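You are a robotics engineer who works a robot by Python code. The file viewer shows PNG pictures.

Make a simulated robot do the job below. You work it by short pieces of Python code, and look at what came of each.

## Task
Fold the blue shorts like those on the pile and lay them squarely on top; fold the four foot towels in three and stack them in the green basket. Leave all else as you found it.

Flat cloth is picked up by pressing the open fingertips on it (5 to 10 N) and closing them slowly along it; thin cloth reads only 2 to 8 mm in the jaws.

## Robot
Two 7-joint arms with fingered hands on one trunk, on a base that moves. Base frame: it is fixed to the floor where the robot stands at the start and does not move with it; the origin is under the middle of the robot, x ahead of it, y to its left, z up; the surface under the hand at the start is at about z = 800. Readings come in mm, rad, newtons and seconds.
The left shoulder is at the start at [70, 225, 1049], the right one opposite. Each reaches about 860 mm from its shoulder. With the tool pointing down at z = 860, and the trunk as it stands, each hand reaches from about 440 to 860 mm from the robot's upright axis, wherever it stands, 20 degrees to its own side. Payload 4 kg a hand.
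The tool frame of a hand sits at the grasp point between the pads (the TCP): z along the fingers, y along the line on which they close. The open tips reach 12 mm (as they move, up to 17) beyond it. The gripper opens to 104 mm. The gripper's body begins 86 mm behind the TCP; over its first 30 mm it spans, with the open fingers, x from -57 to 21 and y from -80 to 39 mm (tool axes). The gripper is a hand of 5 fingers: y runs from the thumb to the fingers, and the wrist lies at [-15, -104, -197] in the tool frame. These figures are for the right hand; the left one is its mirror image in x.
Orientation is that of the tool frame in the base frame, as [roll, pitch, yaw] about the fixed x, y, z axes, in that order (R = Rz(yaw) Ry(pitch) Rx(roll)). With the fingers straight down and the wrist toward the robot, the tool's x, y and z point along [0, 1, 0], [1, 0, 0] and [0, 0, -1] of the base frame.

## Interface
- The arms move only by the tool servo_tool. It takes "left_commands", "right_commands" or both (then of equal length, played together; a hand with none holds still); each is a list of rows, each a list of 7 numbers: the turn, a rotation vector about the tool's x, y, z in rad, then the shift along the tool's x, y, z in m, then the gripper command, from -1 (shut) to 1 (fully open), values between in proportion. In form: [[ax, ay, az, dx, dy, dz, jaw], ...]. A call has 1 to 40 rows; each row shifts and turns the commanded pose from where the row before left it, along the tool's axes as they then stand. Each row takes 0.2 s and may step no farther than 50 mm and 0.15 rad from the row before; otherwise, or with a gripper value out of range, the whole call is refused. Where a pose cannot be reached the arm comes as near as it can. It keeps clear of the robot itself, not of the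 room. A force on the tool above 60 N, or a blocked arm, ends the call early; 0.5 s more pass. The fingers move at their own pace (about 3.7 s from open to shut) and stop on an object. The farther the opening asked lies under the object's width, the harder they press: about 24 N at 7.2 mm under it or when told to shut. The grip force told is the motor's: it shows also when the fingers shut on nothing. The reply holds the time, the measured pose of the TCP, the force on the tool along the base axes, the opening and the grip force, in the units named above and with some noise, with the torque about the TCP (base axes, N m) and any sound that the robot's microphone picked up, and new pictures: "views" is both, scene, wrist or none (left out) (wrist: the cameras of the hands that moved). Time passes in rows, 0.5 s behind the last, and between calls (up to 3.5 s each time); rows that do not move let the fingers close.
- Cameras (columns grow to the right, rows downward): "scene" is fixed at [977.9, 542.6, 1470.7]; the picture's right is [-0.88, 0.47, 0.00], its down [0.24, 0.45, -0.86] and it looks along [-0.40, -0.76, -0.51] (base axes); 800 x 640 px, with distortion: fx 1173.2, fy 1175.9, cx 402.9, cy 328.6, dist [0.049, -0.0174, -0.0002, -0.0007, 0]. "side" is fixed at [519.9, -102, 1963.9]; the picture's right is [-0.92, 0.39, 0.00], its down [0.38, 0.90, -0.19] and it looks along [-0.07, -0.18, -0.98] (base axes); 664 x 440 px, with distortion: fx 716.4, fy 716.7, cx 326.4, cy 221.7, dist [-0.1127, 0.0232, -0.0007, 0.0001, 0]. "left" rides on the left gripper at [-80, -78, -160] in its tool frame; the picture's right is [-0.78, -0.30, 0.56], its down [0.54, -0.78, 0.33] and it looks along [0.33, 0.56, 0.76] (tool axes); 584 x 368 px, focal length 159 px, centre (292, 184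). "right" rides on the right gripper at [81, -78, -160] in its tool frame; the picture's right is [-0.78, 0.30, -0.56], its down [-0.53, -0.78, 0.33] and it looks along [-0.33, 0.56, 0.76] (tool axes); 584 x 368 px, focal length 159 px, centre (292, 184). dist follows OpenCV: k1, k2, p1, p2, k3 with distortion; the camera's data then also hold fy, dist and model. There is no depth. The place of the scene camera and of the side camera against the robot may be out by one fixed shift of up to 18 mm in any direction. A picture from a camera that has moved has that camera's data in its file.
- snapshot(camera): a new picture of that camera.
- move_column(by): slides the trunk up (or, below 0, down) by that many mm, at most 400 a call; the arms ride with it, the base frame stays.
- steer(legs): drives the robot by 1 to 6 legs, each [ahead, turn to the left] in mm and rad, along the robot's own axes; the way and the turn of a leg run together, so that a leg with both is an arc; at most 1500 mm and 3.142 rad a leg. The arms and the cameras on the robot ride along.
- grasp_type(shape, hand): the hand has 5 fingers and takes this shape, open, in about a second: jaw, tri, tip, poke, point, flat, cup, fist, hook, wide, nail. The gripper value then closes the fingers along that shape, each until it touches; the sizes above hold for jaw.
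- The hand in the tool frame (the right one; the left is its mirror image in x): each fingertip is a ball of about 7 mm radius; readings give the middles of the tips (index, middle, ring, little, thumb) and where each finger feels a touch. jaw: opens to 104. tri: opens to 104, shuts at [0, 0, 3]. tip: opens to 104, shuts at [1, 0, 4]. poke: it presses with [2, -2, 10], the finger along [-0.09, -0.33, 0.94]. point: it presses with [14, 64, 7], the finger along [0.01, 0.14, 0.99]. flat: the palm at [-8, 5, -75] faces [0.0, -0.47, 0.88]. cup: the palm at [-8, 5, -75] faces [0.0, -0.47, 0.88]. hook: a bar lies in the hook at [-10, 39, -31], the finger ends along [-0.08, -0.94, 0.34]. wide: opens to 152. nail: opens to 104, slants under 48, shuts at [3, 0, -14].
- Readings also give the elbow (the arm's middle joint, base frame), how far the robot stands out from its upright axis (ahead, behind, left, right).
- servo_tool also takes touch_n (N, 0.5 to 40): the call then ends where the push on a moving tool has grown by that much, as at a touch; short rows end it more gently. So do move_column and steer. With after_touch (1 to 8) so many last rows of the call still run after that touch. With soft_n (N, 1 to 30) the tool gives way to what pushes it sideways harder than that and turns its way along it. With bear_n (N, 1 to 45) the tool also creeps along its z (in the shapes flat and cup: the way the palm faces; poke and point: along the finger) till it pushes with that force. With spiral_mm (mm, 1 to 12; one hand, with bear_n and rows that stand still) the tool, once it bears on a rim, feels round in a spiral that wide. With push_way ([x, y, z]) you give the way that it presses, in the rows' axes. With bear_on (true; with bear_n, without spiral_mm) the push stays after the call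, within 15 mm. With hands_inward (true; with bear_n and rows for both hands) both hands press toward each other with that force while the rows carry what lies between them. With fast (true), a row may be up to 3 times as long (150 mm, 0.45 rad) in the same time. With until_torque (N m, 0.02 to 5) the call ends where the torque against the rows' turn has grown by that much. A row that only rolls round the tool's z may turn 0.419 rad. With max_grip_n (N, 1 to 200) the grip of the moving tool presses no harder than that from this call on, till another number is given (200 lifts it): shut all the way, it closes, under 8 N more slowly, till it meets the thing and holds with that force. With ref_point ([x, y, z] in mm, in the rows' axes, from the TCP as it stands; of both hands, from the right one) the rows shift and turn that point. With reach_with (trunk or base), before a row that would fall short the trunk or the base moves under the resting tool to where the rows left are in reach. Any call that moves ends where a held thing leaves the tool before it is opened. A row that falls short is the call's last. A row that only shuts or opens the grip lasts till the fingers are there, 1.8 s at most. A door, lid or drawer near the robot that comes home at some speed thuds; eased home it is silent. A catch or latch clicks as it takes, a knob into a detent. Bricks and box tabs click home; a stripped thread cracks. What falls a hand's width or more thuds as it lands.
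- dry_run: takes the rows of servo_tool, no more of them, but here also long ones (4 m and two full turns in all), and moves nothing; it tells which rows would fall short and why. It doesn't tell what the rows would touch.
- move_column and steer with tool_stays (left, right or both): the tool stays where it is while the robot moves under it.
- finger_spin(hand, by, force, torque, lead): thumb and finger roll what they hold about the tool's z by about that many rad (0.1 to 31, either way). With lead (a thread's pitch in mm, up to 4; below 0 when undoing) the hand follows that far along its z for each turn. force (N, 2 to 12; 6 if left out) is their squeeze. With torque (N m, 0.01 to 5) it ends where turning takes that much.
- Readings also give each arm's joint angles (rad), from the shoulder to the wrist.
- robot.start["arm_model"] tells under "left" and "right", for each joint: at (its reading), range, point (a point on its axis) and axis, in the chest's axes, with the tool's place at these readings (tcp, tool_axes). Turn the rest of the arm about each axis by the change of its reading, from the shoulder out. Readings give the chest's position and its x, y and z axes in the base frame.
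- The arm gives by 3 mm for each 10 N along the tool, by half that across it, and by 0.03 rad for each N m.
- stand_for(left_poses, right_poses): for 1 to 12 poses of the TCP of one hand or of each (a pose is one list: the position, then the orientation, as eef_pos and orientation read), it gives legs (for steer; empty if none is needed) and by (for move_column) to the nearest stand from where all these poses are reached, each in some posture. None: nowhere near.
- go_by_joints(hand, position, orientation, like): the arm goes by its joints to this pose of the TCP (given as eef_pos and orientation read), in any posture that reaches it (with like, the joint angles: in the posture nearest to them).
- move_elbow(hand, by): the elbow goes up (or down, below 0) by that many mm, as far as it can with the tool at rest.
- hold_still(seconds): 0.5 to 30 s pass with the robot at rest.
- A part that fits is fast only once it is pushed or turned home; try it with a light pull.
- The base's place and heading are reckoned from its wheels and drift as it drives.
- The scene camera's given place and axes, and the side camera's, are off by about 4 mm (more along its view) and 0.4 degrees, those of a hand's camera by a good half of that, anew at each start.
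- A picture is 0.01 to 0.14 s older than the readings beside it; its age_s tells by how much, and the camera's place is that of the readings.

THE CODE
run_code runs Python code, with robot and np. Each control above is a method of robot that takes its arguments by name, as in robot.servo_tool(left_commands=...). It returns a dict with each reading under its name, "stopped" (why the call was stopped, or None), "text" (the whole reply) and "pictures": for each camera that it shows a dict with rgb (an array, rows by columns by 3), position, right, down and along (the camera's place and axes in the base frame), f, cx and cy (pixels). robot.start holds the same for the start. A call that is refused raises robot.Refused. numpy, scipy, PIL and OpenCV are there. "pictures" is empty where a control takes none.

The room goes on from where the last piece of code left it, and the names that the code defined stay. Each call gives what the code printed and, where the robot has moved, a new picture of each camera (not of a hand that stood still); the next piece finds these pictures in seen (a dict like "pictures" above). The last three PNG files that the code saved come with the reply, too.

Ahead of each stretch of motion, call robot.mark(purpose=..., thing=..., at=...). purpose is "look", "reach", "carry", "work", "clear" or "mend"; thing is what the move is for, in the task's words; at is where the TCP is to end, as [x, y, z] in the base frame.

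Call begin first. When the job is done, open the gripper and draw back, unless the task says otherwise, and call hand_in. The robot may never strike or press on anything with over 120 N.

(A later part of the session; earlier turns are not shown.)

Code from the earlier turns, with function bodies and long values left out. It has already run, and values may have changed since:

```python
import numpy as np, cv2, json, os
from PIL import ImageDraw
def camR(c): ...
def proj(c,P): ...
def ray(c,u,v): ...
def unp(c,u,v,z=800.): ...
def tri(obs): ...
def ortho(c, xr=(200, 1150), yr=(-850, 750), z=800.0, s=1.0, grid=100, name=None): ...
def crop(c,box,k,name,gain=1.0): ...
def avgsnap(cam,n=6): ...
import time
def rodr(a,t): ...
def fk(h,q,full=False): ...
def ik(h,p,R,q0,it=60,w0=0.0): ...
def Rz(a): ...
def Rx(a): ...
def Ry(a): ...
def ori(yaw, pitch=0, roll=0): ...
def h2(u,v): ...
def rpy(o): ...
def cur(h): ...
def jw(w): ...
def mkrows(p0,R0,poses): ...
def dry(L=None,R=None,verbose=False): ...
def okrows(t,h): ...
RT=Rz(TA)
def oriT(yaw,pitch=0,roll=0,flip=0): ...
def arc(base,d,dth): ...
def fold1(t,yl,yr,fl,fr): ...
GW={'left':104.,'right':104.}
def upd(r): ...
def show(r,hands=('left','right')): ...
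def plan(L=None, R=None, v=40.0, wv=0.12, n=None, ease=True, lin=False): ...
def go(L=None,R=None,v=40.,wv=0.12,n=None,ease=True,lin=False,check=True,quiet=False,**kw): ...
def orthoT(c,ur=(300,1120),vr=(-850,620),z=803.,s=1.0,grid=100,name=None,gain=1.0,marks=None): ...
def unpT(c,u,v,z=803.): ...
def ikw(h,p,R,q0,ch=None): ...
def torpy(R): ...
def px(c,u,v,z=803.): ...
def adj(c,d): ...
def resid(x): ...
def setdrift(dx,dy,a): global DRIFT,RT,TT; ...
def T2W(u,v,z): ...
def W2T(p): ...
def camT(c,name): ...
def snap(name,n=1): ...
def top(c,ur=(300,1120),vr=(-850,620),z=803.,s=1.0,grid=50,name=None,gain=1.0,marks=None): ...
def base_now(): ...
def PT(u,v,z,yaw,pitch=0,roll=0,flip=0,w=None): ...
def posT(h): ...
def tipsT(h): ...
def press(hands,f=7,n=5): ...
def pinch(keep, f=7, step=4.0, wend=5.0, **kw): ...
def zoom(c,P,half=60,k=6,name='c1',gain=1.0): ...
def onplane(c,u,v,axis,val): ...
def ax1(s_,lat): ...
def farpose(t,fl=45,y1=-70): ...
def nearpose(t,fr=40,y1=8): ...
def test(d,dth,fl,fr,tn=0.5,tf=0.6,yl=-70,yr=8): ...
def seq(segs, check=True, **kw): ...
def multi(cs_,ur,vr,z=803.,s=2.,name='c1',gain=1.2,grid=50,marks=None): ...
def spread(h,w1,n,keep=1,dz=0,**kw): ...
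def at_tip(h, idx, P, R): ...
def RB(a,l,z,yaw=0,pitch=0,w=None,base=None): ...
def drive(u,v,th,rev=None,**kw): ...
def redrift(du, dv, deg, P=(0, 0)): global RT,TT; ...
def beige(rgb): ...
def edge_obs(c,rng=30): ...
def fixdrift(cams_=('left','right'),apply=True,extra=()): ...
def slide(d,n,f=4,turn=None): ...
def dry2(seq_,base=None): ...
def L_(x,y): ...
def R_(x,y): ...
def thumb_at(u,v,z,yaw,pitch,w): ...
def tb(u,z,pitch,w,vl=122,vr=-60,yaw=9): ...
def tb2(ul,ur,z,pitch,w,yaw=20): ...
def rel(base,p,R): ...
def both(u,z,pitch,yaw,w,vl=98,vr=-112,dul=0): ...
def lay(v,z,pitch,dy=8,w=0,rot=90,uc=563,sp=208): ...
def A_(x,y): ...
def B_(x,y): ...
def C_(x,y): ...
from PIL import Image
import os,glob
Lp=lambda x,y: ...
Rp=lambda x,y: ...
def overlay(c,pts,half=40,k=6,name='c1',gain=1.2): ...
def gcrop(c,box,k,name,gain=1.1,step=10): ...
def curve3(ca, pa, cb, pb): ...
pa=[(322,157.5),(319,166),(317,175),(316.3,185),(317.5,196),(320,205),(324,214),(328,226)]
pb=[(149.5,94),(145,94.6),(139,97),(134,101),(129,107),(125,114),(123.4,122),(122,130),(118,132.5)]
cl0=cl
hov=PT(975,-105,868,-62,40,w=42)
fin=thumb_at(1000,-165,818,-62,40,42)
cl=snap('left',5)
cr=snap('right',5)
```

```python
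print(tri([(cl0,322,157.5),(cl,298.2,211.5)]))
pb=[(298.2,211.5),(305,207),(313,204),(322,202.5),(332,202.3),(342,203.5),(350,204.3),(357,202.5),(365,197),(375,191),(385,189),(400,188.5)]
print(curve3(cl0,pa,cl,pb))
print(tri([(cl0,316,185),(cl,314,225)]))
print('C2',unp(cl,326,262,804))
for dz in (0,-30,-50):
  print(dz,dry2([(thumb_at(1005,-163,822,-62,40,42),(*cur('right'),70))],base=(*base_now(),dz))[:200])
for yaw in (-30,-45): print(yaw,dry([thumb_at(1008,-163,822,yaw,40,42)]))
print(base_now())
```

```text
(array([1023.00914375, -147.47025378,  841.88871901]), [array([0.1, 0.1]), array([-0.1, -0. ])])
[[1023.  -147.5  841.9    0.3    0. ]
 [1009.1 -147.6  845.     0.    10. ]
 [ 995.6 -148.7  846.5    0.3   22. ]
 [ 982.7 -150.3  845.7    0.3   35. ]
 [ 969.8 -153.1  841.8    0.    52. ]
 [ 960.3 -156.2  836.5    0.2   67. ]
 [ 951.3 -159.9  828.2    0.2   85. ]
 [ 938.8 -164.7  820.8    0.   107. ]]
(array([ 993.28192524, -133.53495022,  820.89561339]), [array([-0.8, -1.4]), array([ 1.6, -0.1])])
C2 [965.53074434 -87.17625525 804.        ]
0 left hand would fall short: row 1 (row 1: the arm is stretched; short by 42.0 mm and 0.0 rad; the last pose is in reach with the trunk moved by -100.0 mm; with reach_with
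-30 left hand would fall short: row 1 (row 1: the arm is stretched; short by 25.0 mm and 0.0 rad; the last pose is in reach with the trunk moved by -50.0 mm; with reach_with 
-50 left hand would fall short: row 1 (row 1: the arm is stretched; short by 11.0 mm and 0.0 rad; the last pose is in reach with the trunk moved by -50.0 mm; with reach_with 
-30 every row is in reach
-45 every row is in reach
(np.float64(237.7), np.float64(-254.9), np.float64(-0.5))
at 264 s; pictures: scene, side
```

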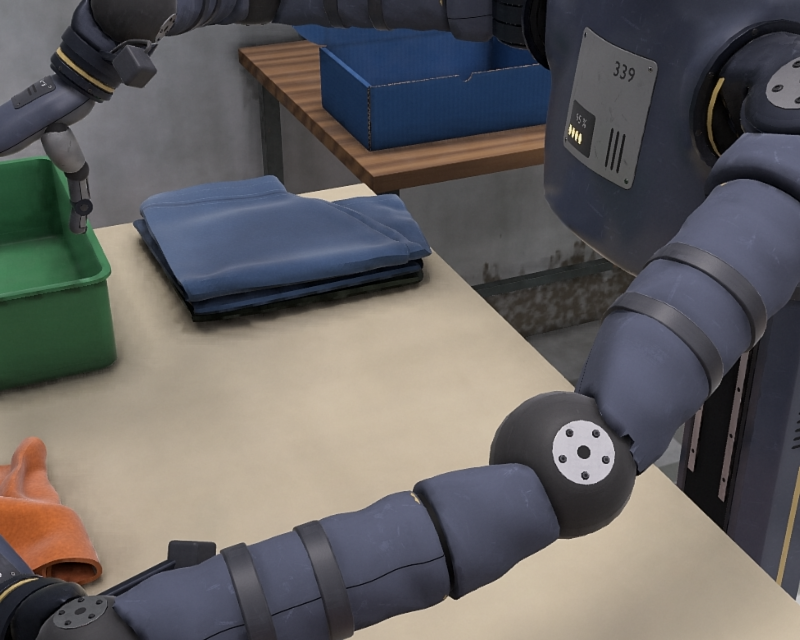

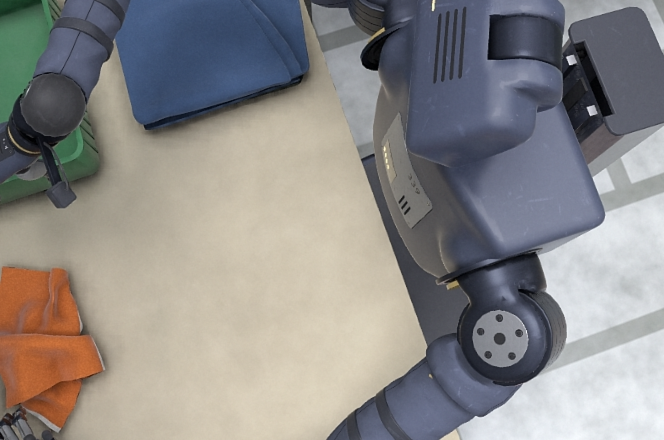

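```python
Y,Pt,w=-52,52,36
a=thumb_at(986,-125,830,Y,Pt,w); fin=thumb_at(1000,-165,829,Y,Pt,w)
print(dry([a,fin]))
go(L=[a,fin],v=20)
cl=snap('left',4); gcrop(cl,(250,130,400,290),6,'c1'); print(tipsT('left'))
cr=snap('right',4); zoom(cr,posT('left'),50,8,'c2',1.15)
```

```text
every row is in reach
rows 7, wall 6s; err {'left': [10.0, -8.1, -0.3]}
t=266.2 stopped=None
 left: T[1008.6, -175.8, 849.9] F=[-2.7, 0.8, 1.9] w=36.4 g=0.1 elbowT=[585.0, 18.0, 971.0]
  left joints allow a turn about the tool's z of: [0.0, -1.047]
[[1014.6 -193.8  867.6]
 [1028.6 -183.3  866.6]
 [1040.6 -171.9  869.6]
 [1046.5 -155.4  879.3]
 [1000.1 -165.1  826.6]]
at 266 s; pictures: scene, left, side, c1.png, c2.png
```

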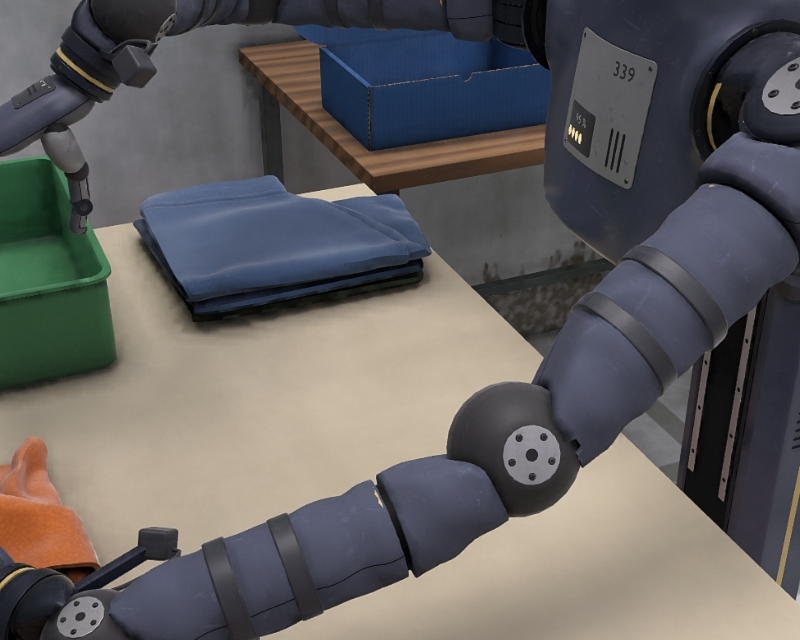

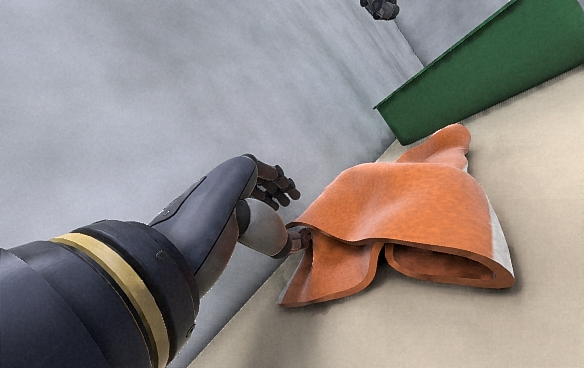

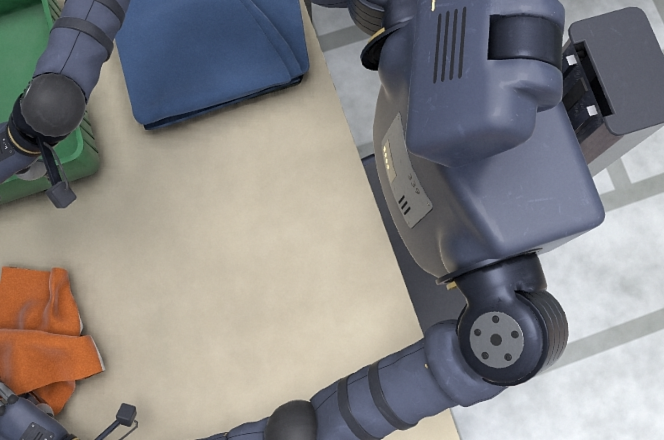

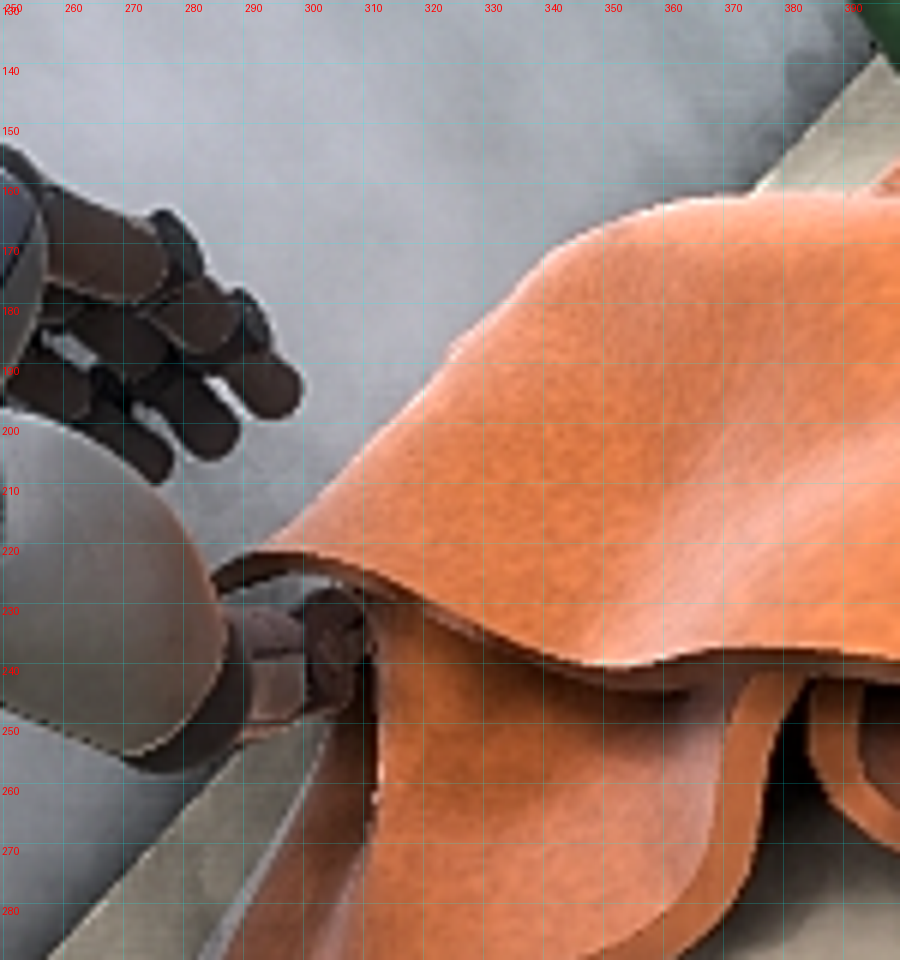

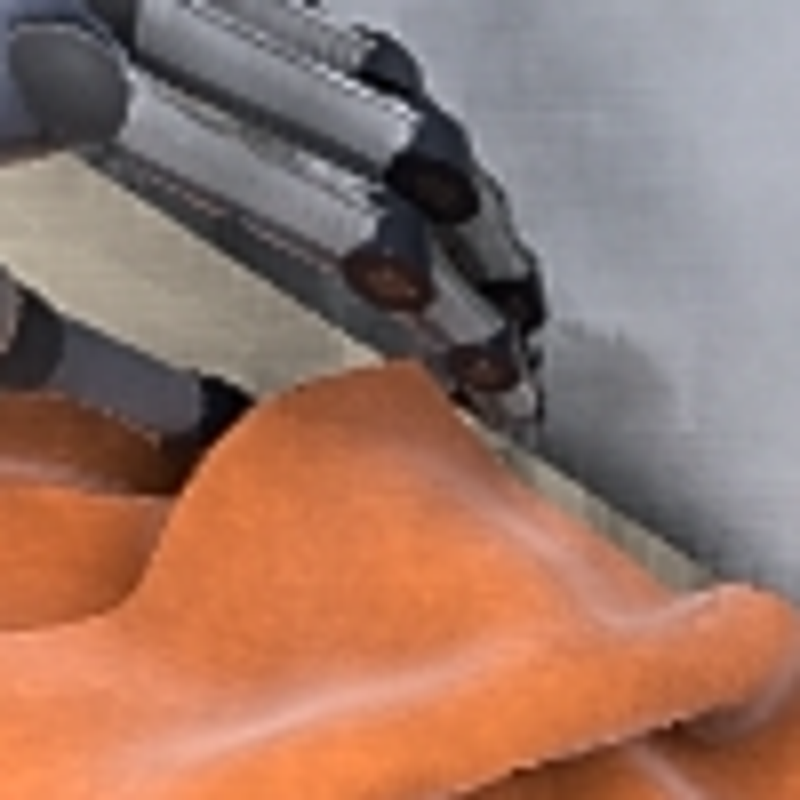

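```python
def grab(keep,step=5.5,wend=4.,extra=(0,0,0),**kw):
    # close in free air; keep: {hand: -1 thumb stays, +1 fingers stay, 0 both move}; extra: added shift in the table frame
    n=max(1,int(np.ceil((max(GW[h] for h in keep)-13)/step))); rows={}
    for h,k in keep.items():
        ex=cur(h)[1].T@RT@np.array(extra[h] if isinstance(extra,dict) else extra,float)/1000/n
        ws=list(np.linspace(GW[h],13,n+1)[1:]); prev=GW[h]; rr=[]
        for w in ws: rr.append([0,0,0,ex[0],ex[1]+k*(prev-w)/2000,ex[2],jw(w)]); prev=w
        rr+=[[0,0,0,0,k*(13-wend)/4000,0,-1]]*2+[[0,0,0,0,0,0,-1]]
        rows[h+'_commands']=rr
    t0=time.time(); r=upd(robot.servo_tool(**rows,**kw))
    for h in keep: GW[h]=0.
    show(r,tuple(keep)); print('wall',round(time.time()-t0)); return r
grab({'left':-1},extra=(1,-3,4))
cl=snap('left',4); gcrop(cl,(250,130,400,290),6,'c1'); print(tipsT('left'))
cr=snap('right',4); zoom(cr,posT('left'),50,8,'c2',1.15)
```

```text
t=268.4 stopped=None
 left: T[1003.2, -170.8, 841.3] F=[-1.0, -0.4, 1.3] w=0.0 g=13.3 elbowT=[581.0, 21.0, 965.0]
  left joints allow a turn about the tool's z of: [0.0, -1.047]
wall 12
[[1001.9 -180.4  842.1]
 [1016.4 -170.2  841.8]
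 [1025.  -153.6  841.4]
 [1030.9 -138.1  850.4]
 [1001.1 -168.9  829.8]]
at 269 s; pictures: scene, left, side, c1.png, c2.png
```

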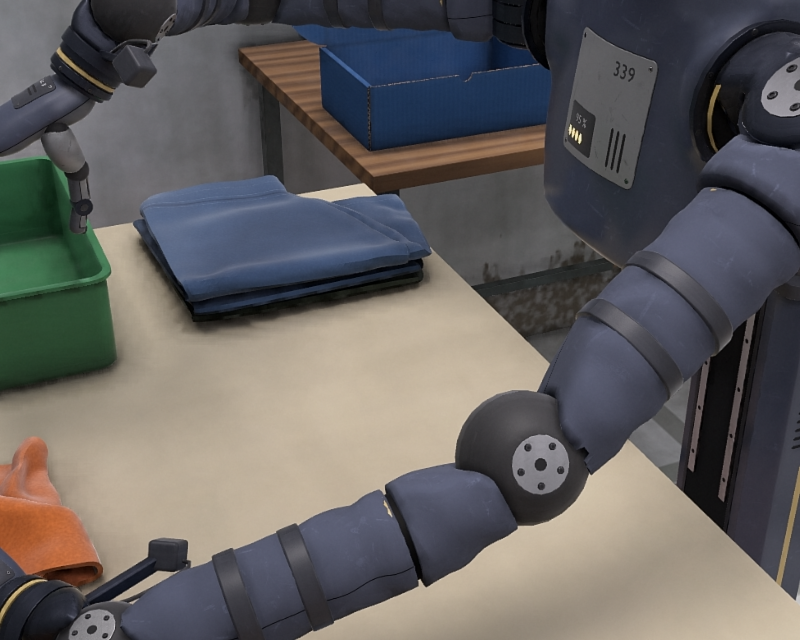

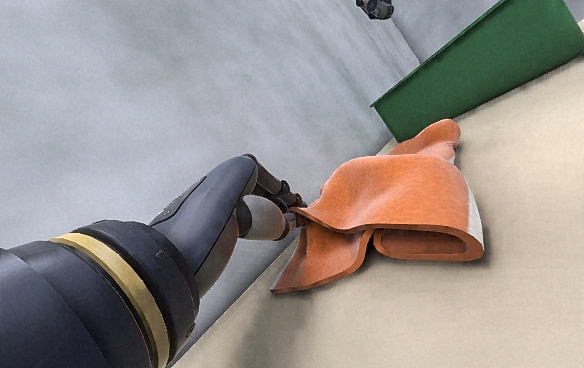

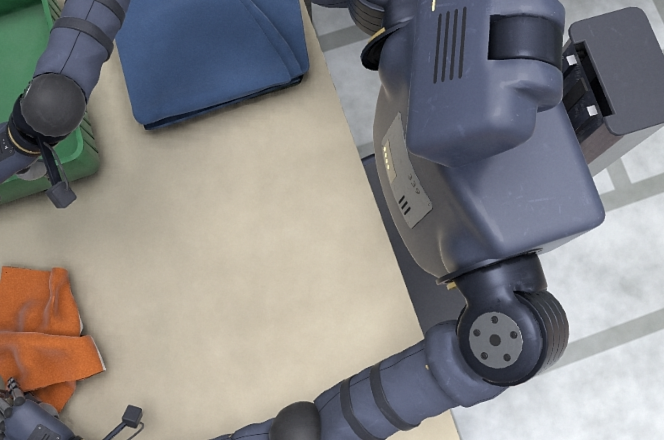

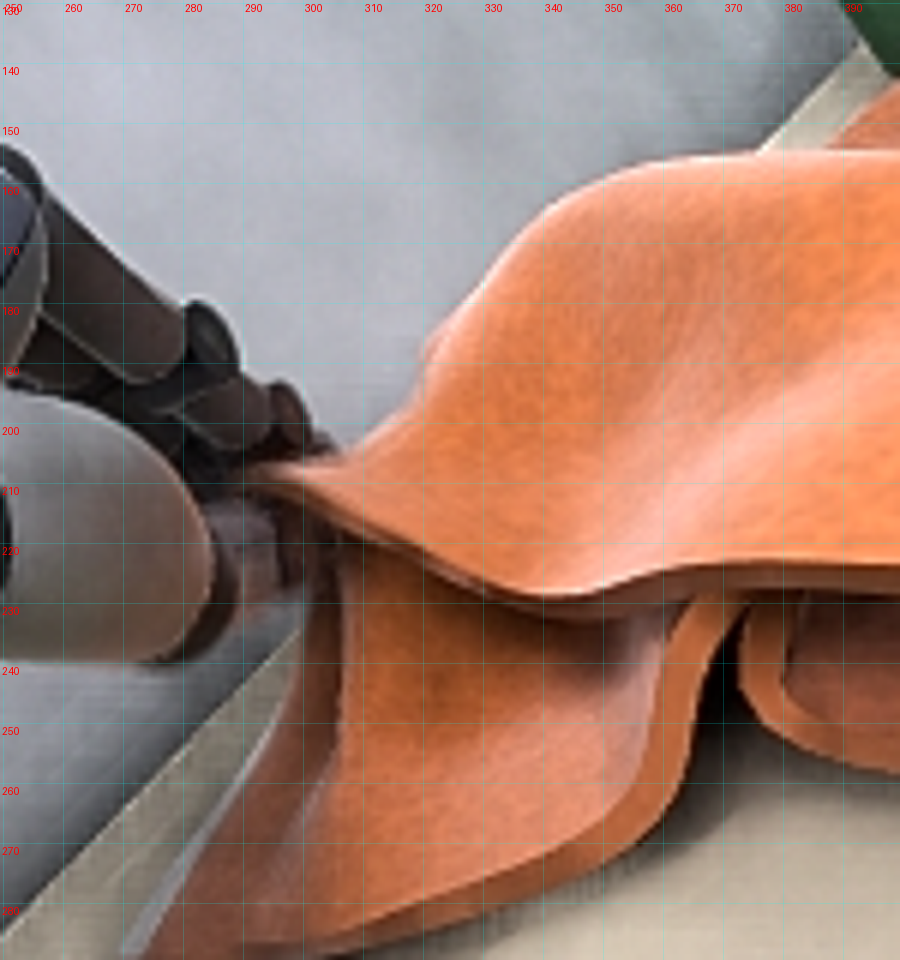

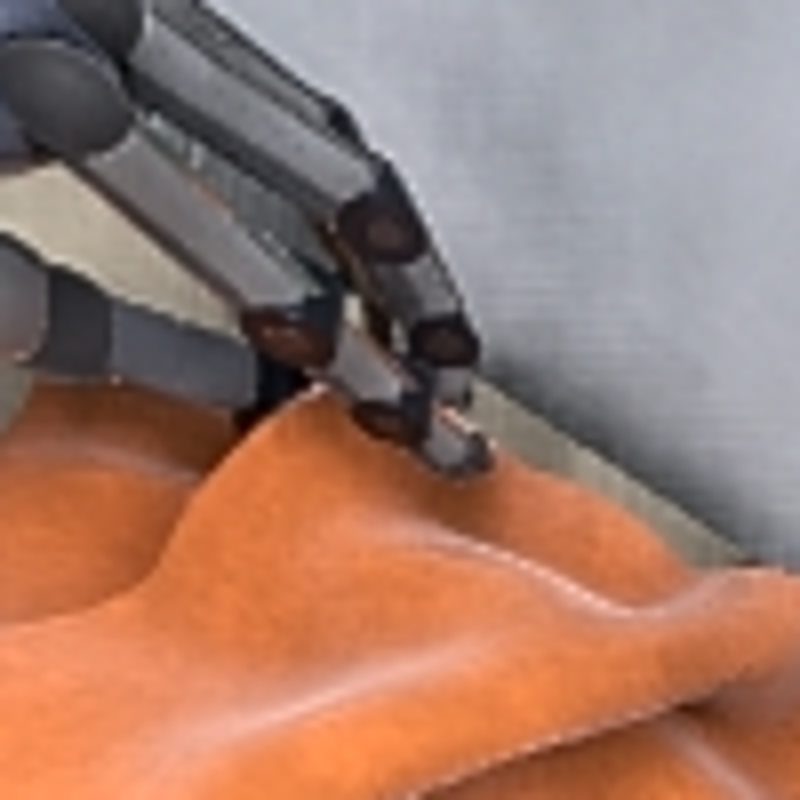

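```python
robot.mark(purpose='carry',thing='orange foot towel',at=T2W(810,-150,1225).round().tolist())
go(L=[PT(975,-175,905,-45,45),PT(890,-175,1080,-20,25),PT(810,-150,1225,0,12)],v=35)
cl=snap('left',3); cr=snap('right',3); cs=snap('scene',2); cd=snap('side',2)
```

```text
rows 15, wall 24s; err {'left': [9.8, -8.8, 0.5]}
t=273.1 stopped=None
 left: T[810.2, -150.9, 1225.5] F=[0.1, 0.1, 0.9] w=0.0 g=24.7 elbowT=[620.0, 79.0, 1177.0]
  left joints allow a turn about the tool's z of: [2.269, -1.92]
at 274 s; pictures: scene, left, side
```

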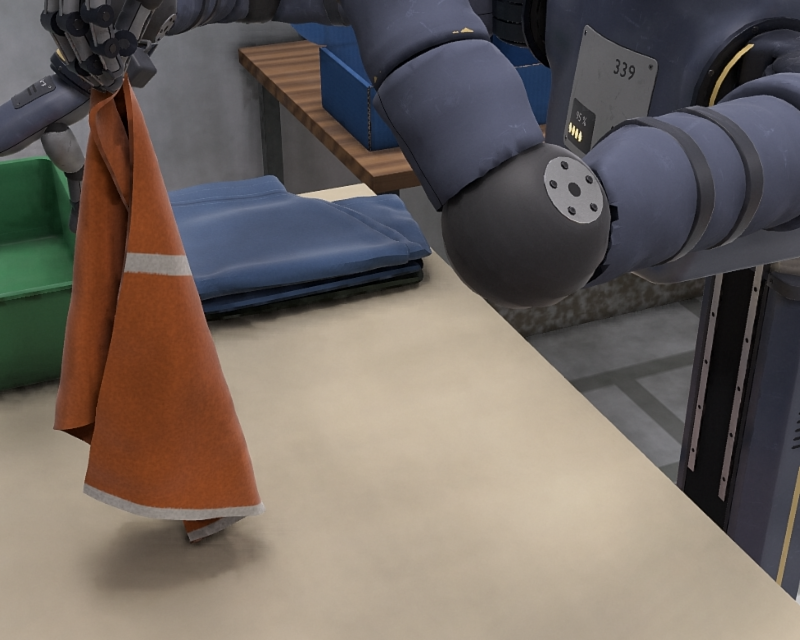

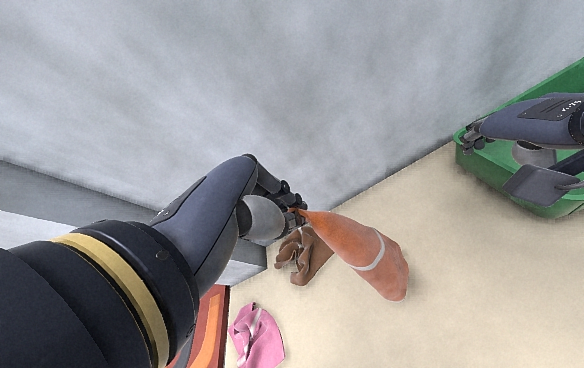

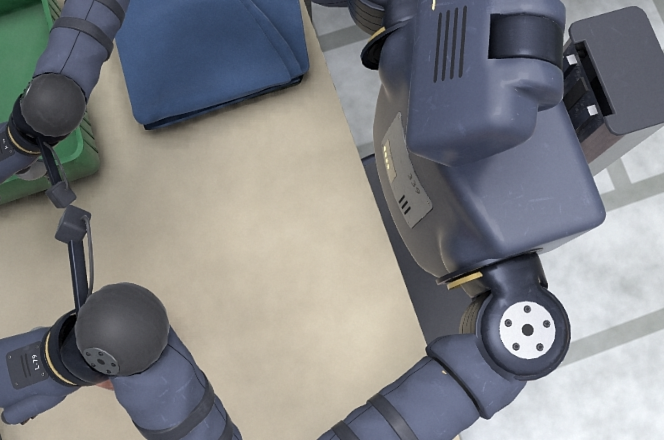

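```python
cl=snap('left',4); cr=snap('right',4); cs=snap('scene',3); cd=snap('side',2)
gcrop(cs,(30,60,290,570),2.4,'c1',1.2,step=20)
crop(cr,(0,0,584,368),2,'c2',1.1)
print(cs['position'],cr['position'],cl['position'])
```

```text
[ 924.34803636  607.95834182 1463.25513382] [ 766.37642341 -346.71554696 1151.66182228] [ 701.09482021 -232.57496231 1364.81289175]
at 277 s; pictures: c1.png, c2.png
```

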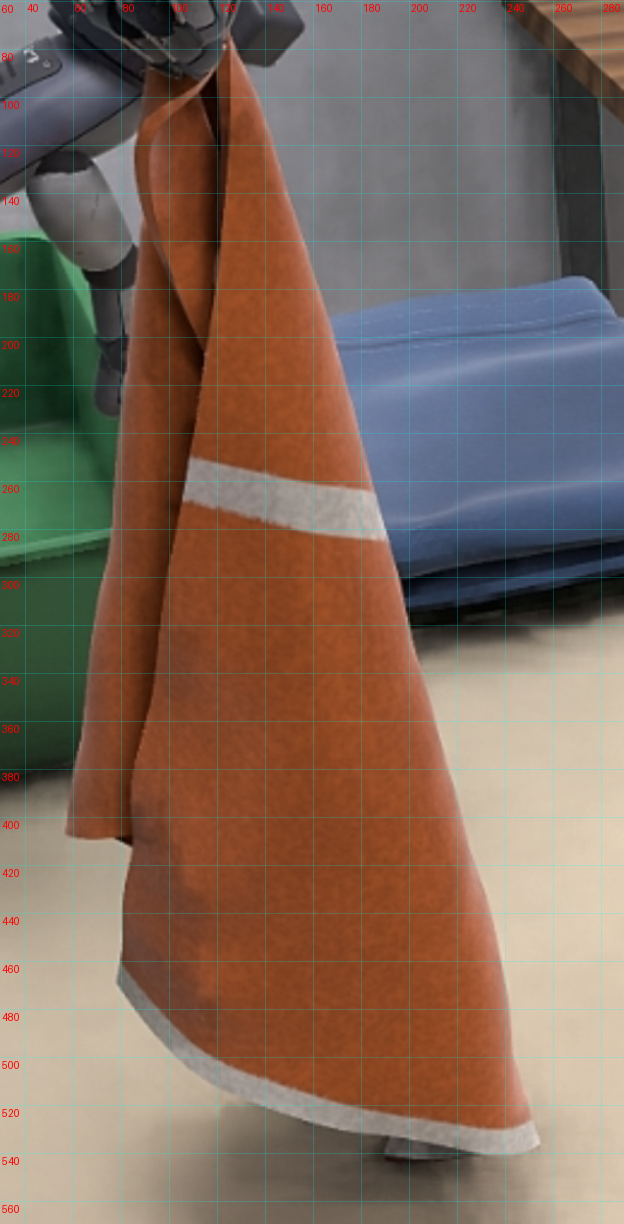

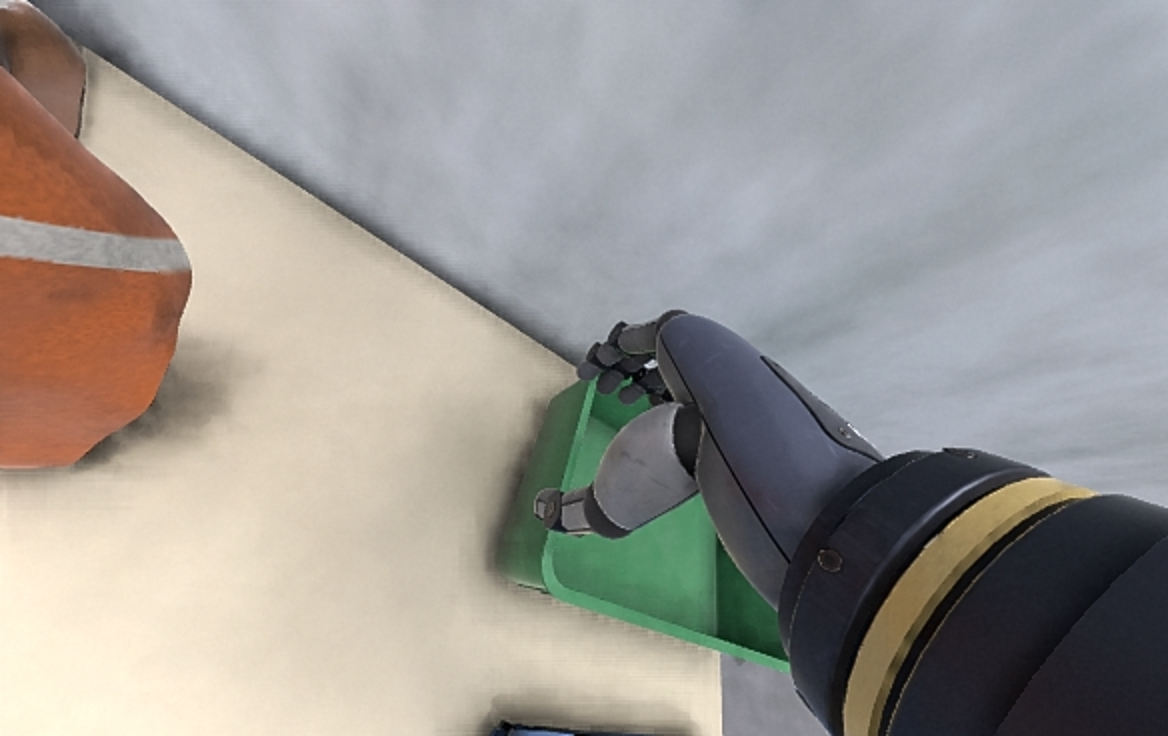

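```python
Lw=PT(740,-120,1240,-90,8); Rw=PT(765,-290,950,0,0,70,w=45)
print(dry([Lw,Lw],[Rw,PT(785,-165,945,0,0,75,w=45)]))
robot.mark(purpose='reach',thing='orange foot towel',at=T2W(785,-165,945).round().tolist())
go(L=[PT(775,-135,1235,-45,10),Lw],R=[PT(800,-365,985,0,3,35,w=55),Rw],wv=0.1)
cl=snap('left',2); cr=snap('right',2); cs=snap('scene',1); cd=snap('side',1)
```

```text
Traceback (most recent call last):
  File "code97", line 2, in <module>
    print(dry([Lw,Lw],[Rw,PT(785,-165,945,0,0,75,w=45)]))
          ~~~^^^^^^^^^^^^^^^^^^^^^^^^^^^^^^^^^^^^^^^^^^^
  File "code7", line 15, in dry
    if L: kw['left_commands']=mkrows(*cur('left'),L)
                              ~~~~~~^^^^^^^^^^^^^^^^
  File "code7", line 11, in mkrows
    rows.append([*map(float,rv),*map(float,d),jw(w)]); p0,R0=np.array(p,float),R
                                              ~~^^^
  File "code7", line 6, in jw
    def jw(w): return float(np.clip(w/52.-1,-1,1))
                                    ~^~~~
TypeError: unsupported operand type(s) for /: 'NoneType' and 'float'
at 277 s; pictures: none, as the robot has not moved
```

```python
Lw=PT(740,-120,1240,-90,8,w=0); Rw=PT(765,-290,950,0,0,70,w=45)
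print(dry([Lw,Lw],[Rw,PT(785,-165,945,0,0,75,w=45)]))
robot.mark(purpose='reach',thing='orange foot towel',at=T2W(785,-165,945).round().tolist())
go(L=[PT(775,-135,1235,-45,10),Lw],R=[PT(800,-365,985,0,3,35,w=55),Rw],wv=0.1)
```

```text
every row is in reach
rows 18, wall 20s; err {'left': [10.2, -8.2, -1.0], 'right': [8.3, -7.2, 0.1]}
t=281.7 stopped=None
 left: T[740.6, -120.3, 1239.0] F=[-1.5, -1.9, -1.1] w=0.0 g=23.7 elbowT=[595.0, 131.0, 1182.0]
 right: T[763.7, -289.3, 950.1] F=[-0.5, 0.0, -2.4] w=44.4 g=0.2 elbowT=[469.0, -726.0, 997.0]
  left joints allow a turn about the tool's z of: [0.698, -3.491]
  right joints allow a turn about the tool's z of: [2.967, -6.283]
at 282 s; pictures: scene, right, left, side
```

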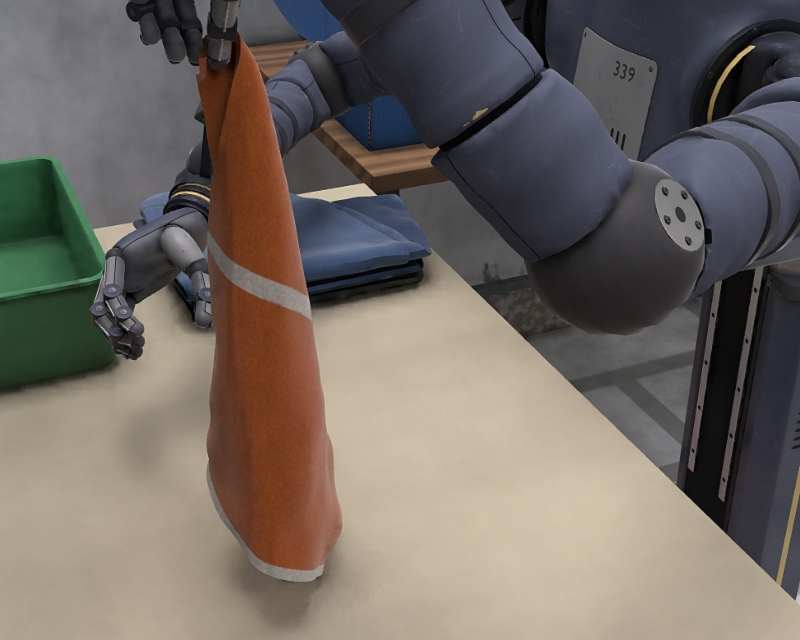

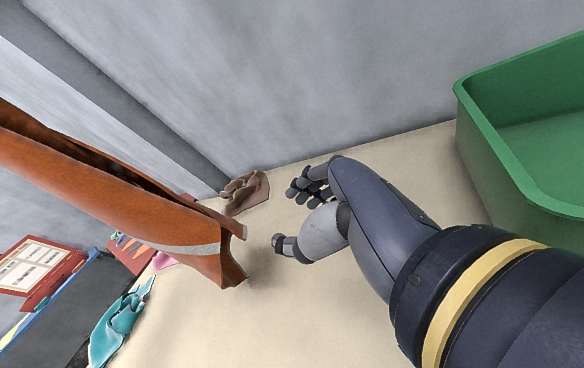

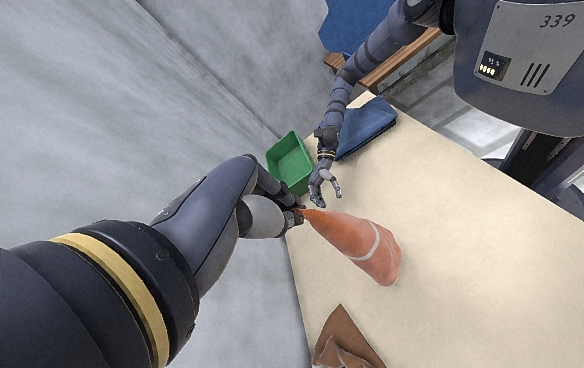

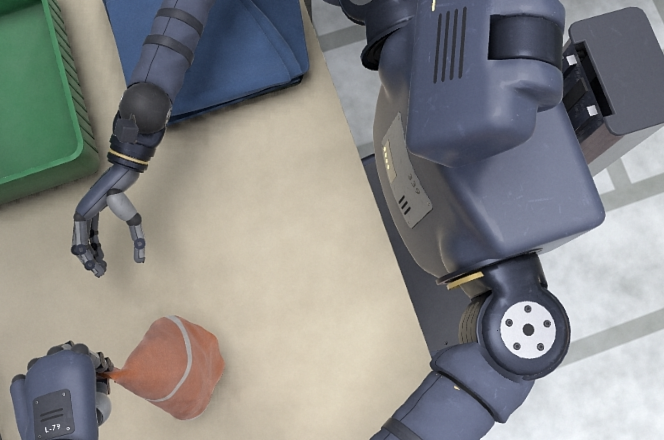

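```python
ims=[]; S_=[]
for i in range(6):
    c=snap('right',1); S_.append(c); ims.append(crop(c,(160,170,300,300),3.5,'tmpx',1.3))
os.remove('/tmp/tmpx.png')
def tile(ims,nx,name):
    w,h=ims[0].size; ny=int(np.ceil(len(ims)/nx)); out=Image.new('RGB',(nx*(w+4),ny*(h+4)))
    for i,im in enumerate(ims): out.paste(im,((i%nx)*(w+4),(i//nx)*(h+4)))
    out.save(f'/tmp/{name}.png')
tile(ims,3,'c1')
cs=snap('scene',1); cd=snap('side',1); cl=snap('left',1); cr=snap('right',1)
gcrop(cr,(120,150,310,300),7,'c2',1.4)
```

```text
at 283 s; pictures: c1.png, c2.png
```

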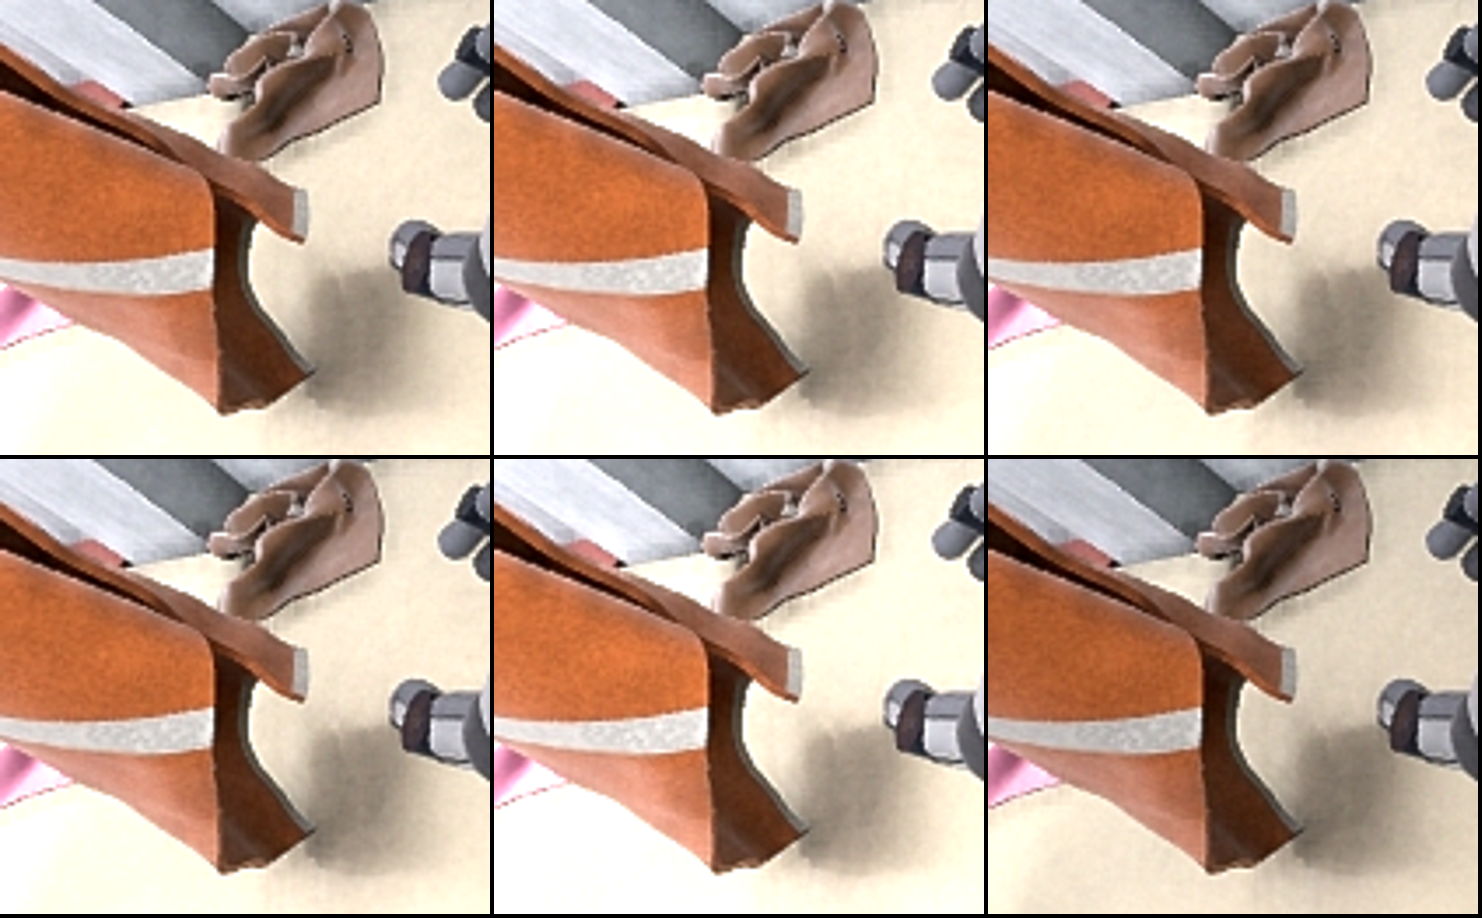

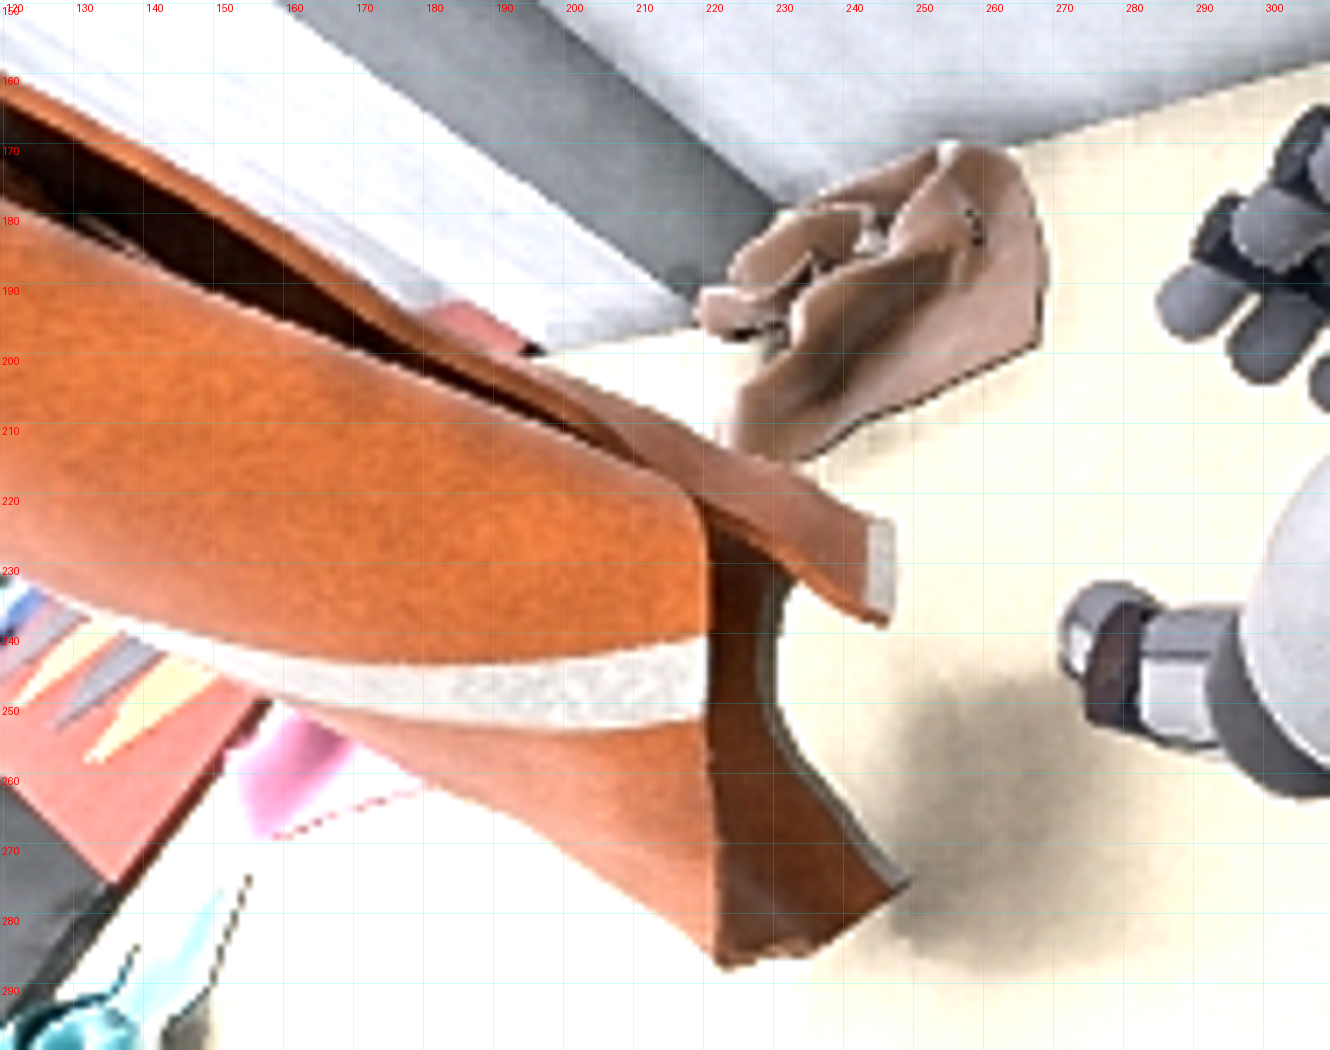

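```python
cs=snap('scene',3); cd=snap('side',3); cl=snap('left',3); cr=snap('right',3)
def epi(ca,px,targets,dr=(150,450),step=20,name='c1',half=90,k=4,gain=1.2,ref=None):
    d=ray(ca,*px); ts=np.arange(dr[0],dr[1]+1,step); Ps=np.array([ca['position']+d*t for t in ts]); ims=[]
    for t,P in zip(ts,Ps): print(t,P.round(),'' if ref is None else round(np.linalg.norm(P-ref)))
    for c in targets:
        uv=proj(c,Ps); u0,v0=(uv.mean(0)-half).astype(int); im=crop(c,(u0,v0,u0+2*half,v0+2*half),k,'tmpx',gain); dd=ImageDraw.Draw(im)
        for t,(u,v) in zip(ts,uv):
            x,y=(u-u0+.5)*k,(v-v0+.5)*k; dd.ellipse([x-2,y-2,x+2,y+2],fill=(0,0,255)); dd.text((x+4,y),str(t),fill=(0,0,255))
        ims.append(im)
    os.remove('/tmp/tmpx.png'); tile(ims,len(ims),name)
epi(cr,(245.5,239),[cs,cd],(260,400),ref=posT('left'))
epi(cr,(249,276),[cs,cd],(300,460),name='c2',ref=posT('left'))
```

```text
260 [ 733. -205.  927.] 323
280 [ 737. -189.  916.] 330
300 [ 741. -173.  904.] 339
320 [ 744. -157.  893.] 348
340 [ 748. -141.  881.] 358
360 [ 752. -125.  870.] 369
380 [ 755. -109.  858.] 381
400 [759. -93. 847.] 393
300 [ 692. -188.  878.] 370
320 [ 693. -173.  865.] 381
340 [ 693. -158.  852.] 392
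360 [ 694. -143.  838.] 404
380 [ 694. -128.  825.] 417
400 [ 694. -113.  812.] 430
420 [695. -98. 799.] 443
440 [695. -83. 785.] 457
460 [696. -68. 772.] 472
at 283 s; pictures: c1.png, c2.png
```

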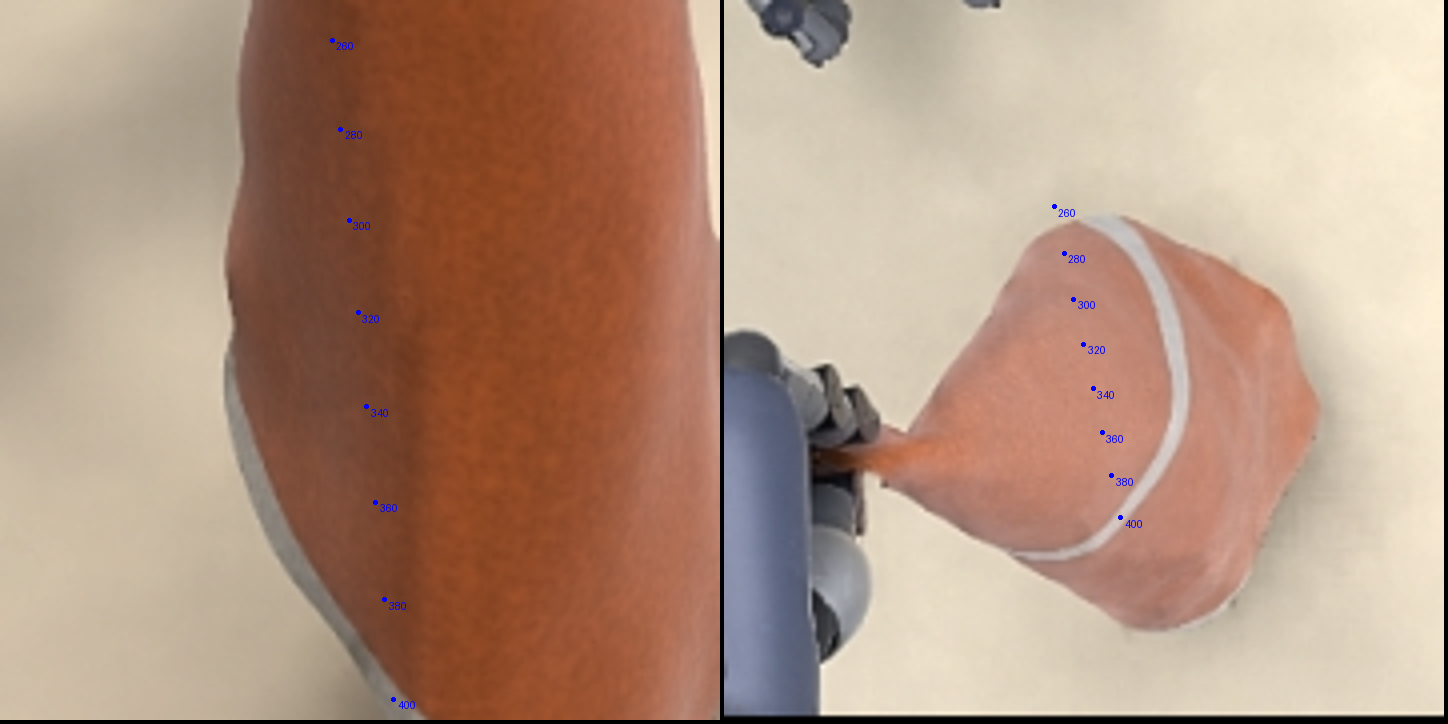

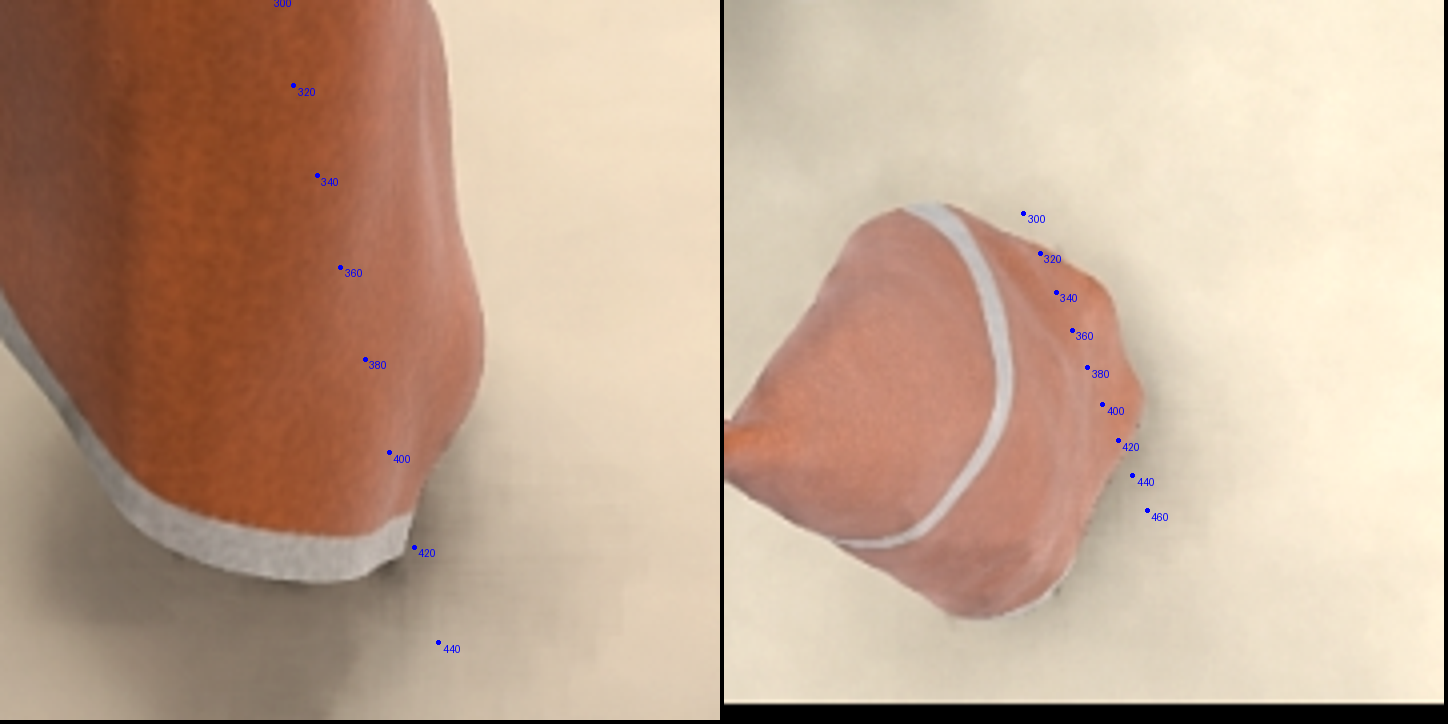

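```python
def onv(c,px,py,v):
    d=ray(c,px,py); p=np.array(c['position']); return p+d*(v-p[1])/d[1]
G=np.array([810.2,-150.9,1225.5])
for nm,px,vs in (('stripe',(108,258),(-140,-130,-120)),('C2',(78,467),(-150,-130,-110,-90)),('C3 side',(57,403),(-200,-180,-160,-140)),('C4',(191,541),(-200,-170,-140))):
    for v in vs:
        P=onv(cs,*px,v); print(nm,P.round(),round(np.linalg.norm(P-G)))
crop(cr,(0,80,270,300),5,'c1',1.6)
```

```text
stripe [ 825. -140. 1095.] 132
stripe [ 827. -130. 1100.] 129
stripe [ 828. -120. 1105.] 126
C2 [ 868. -150.  921.] 309
C2 [ 869. -130.  936.] 296
C2 [ 871. -110.  950.] 285
C2 [872. -90. 964.] 275
C3 side [ 871. -200.  950.] 287
C3 side [ 873. -180.  963.] 272
C3 side [ 874. -160.  975.] 258
C3 side [ 875. -140.  988.] 247
C4 [ 781. -200.  780.] 449
C4 [ 786. -170.  806.] 421
C4 [ 791. -140.  831.] 395
at 283 s; pictures: c1.png
```

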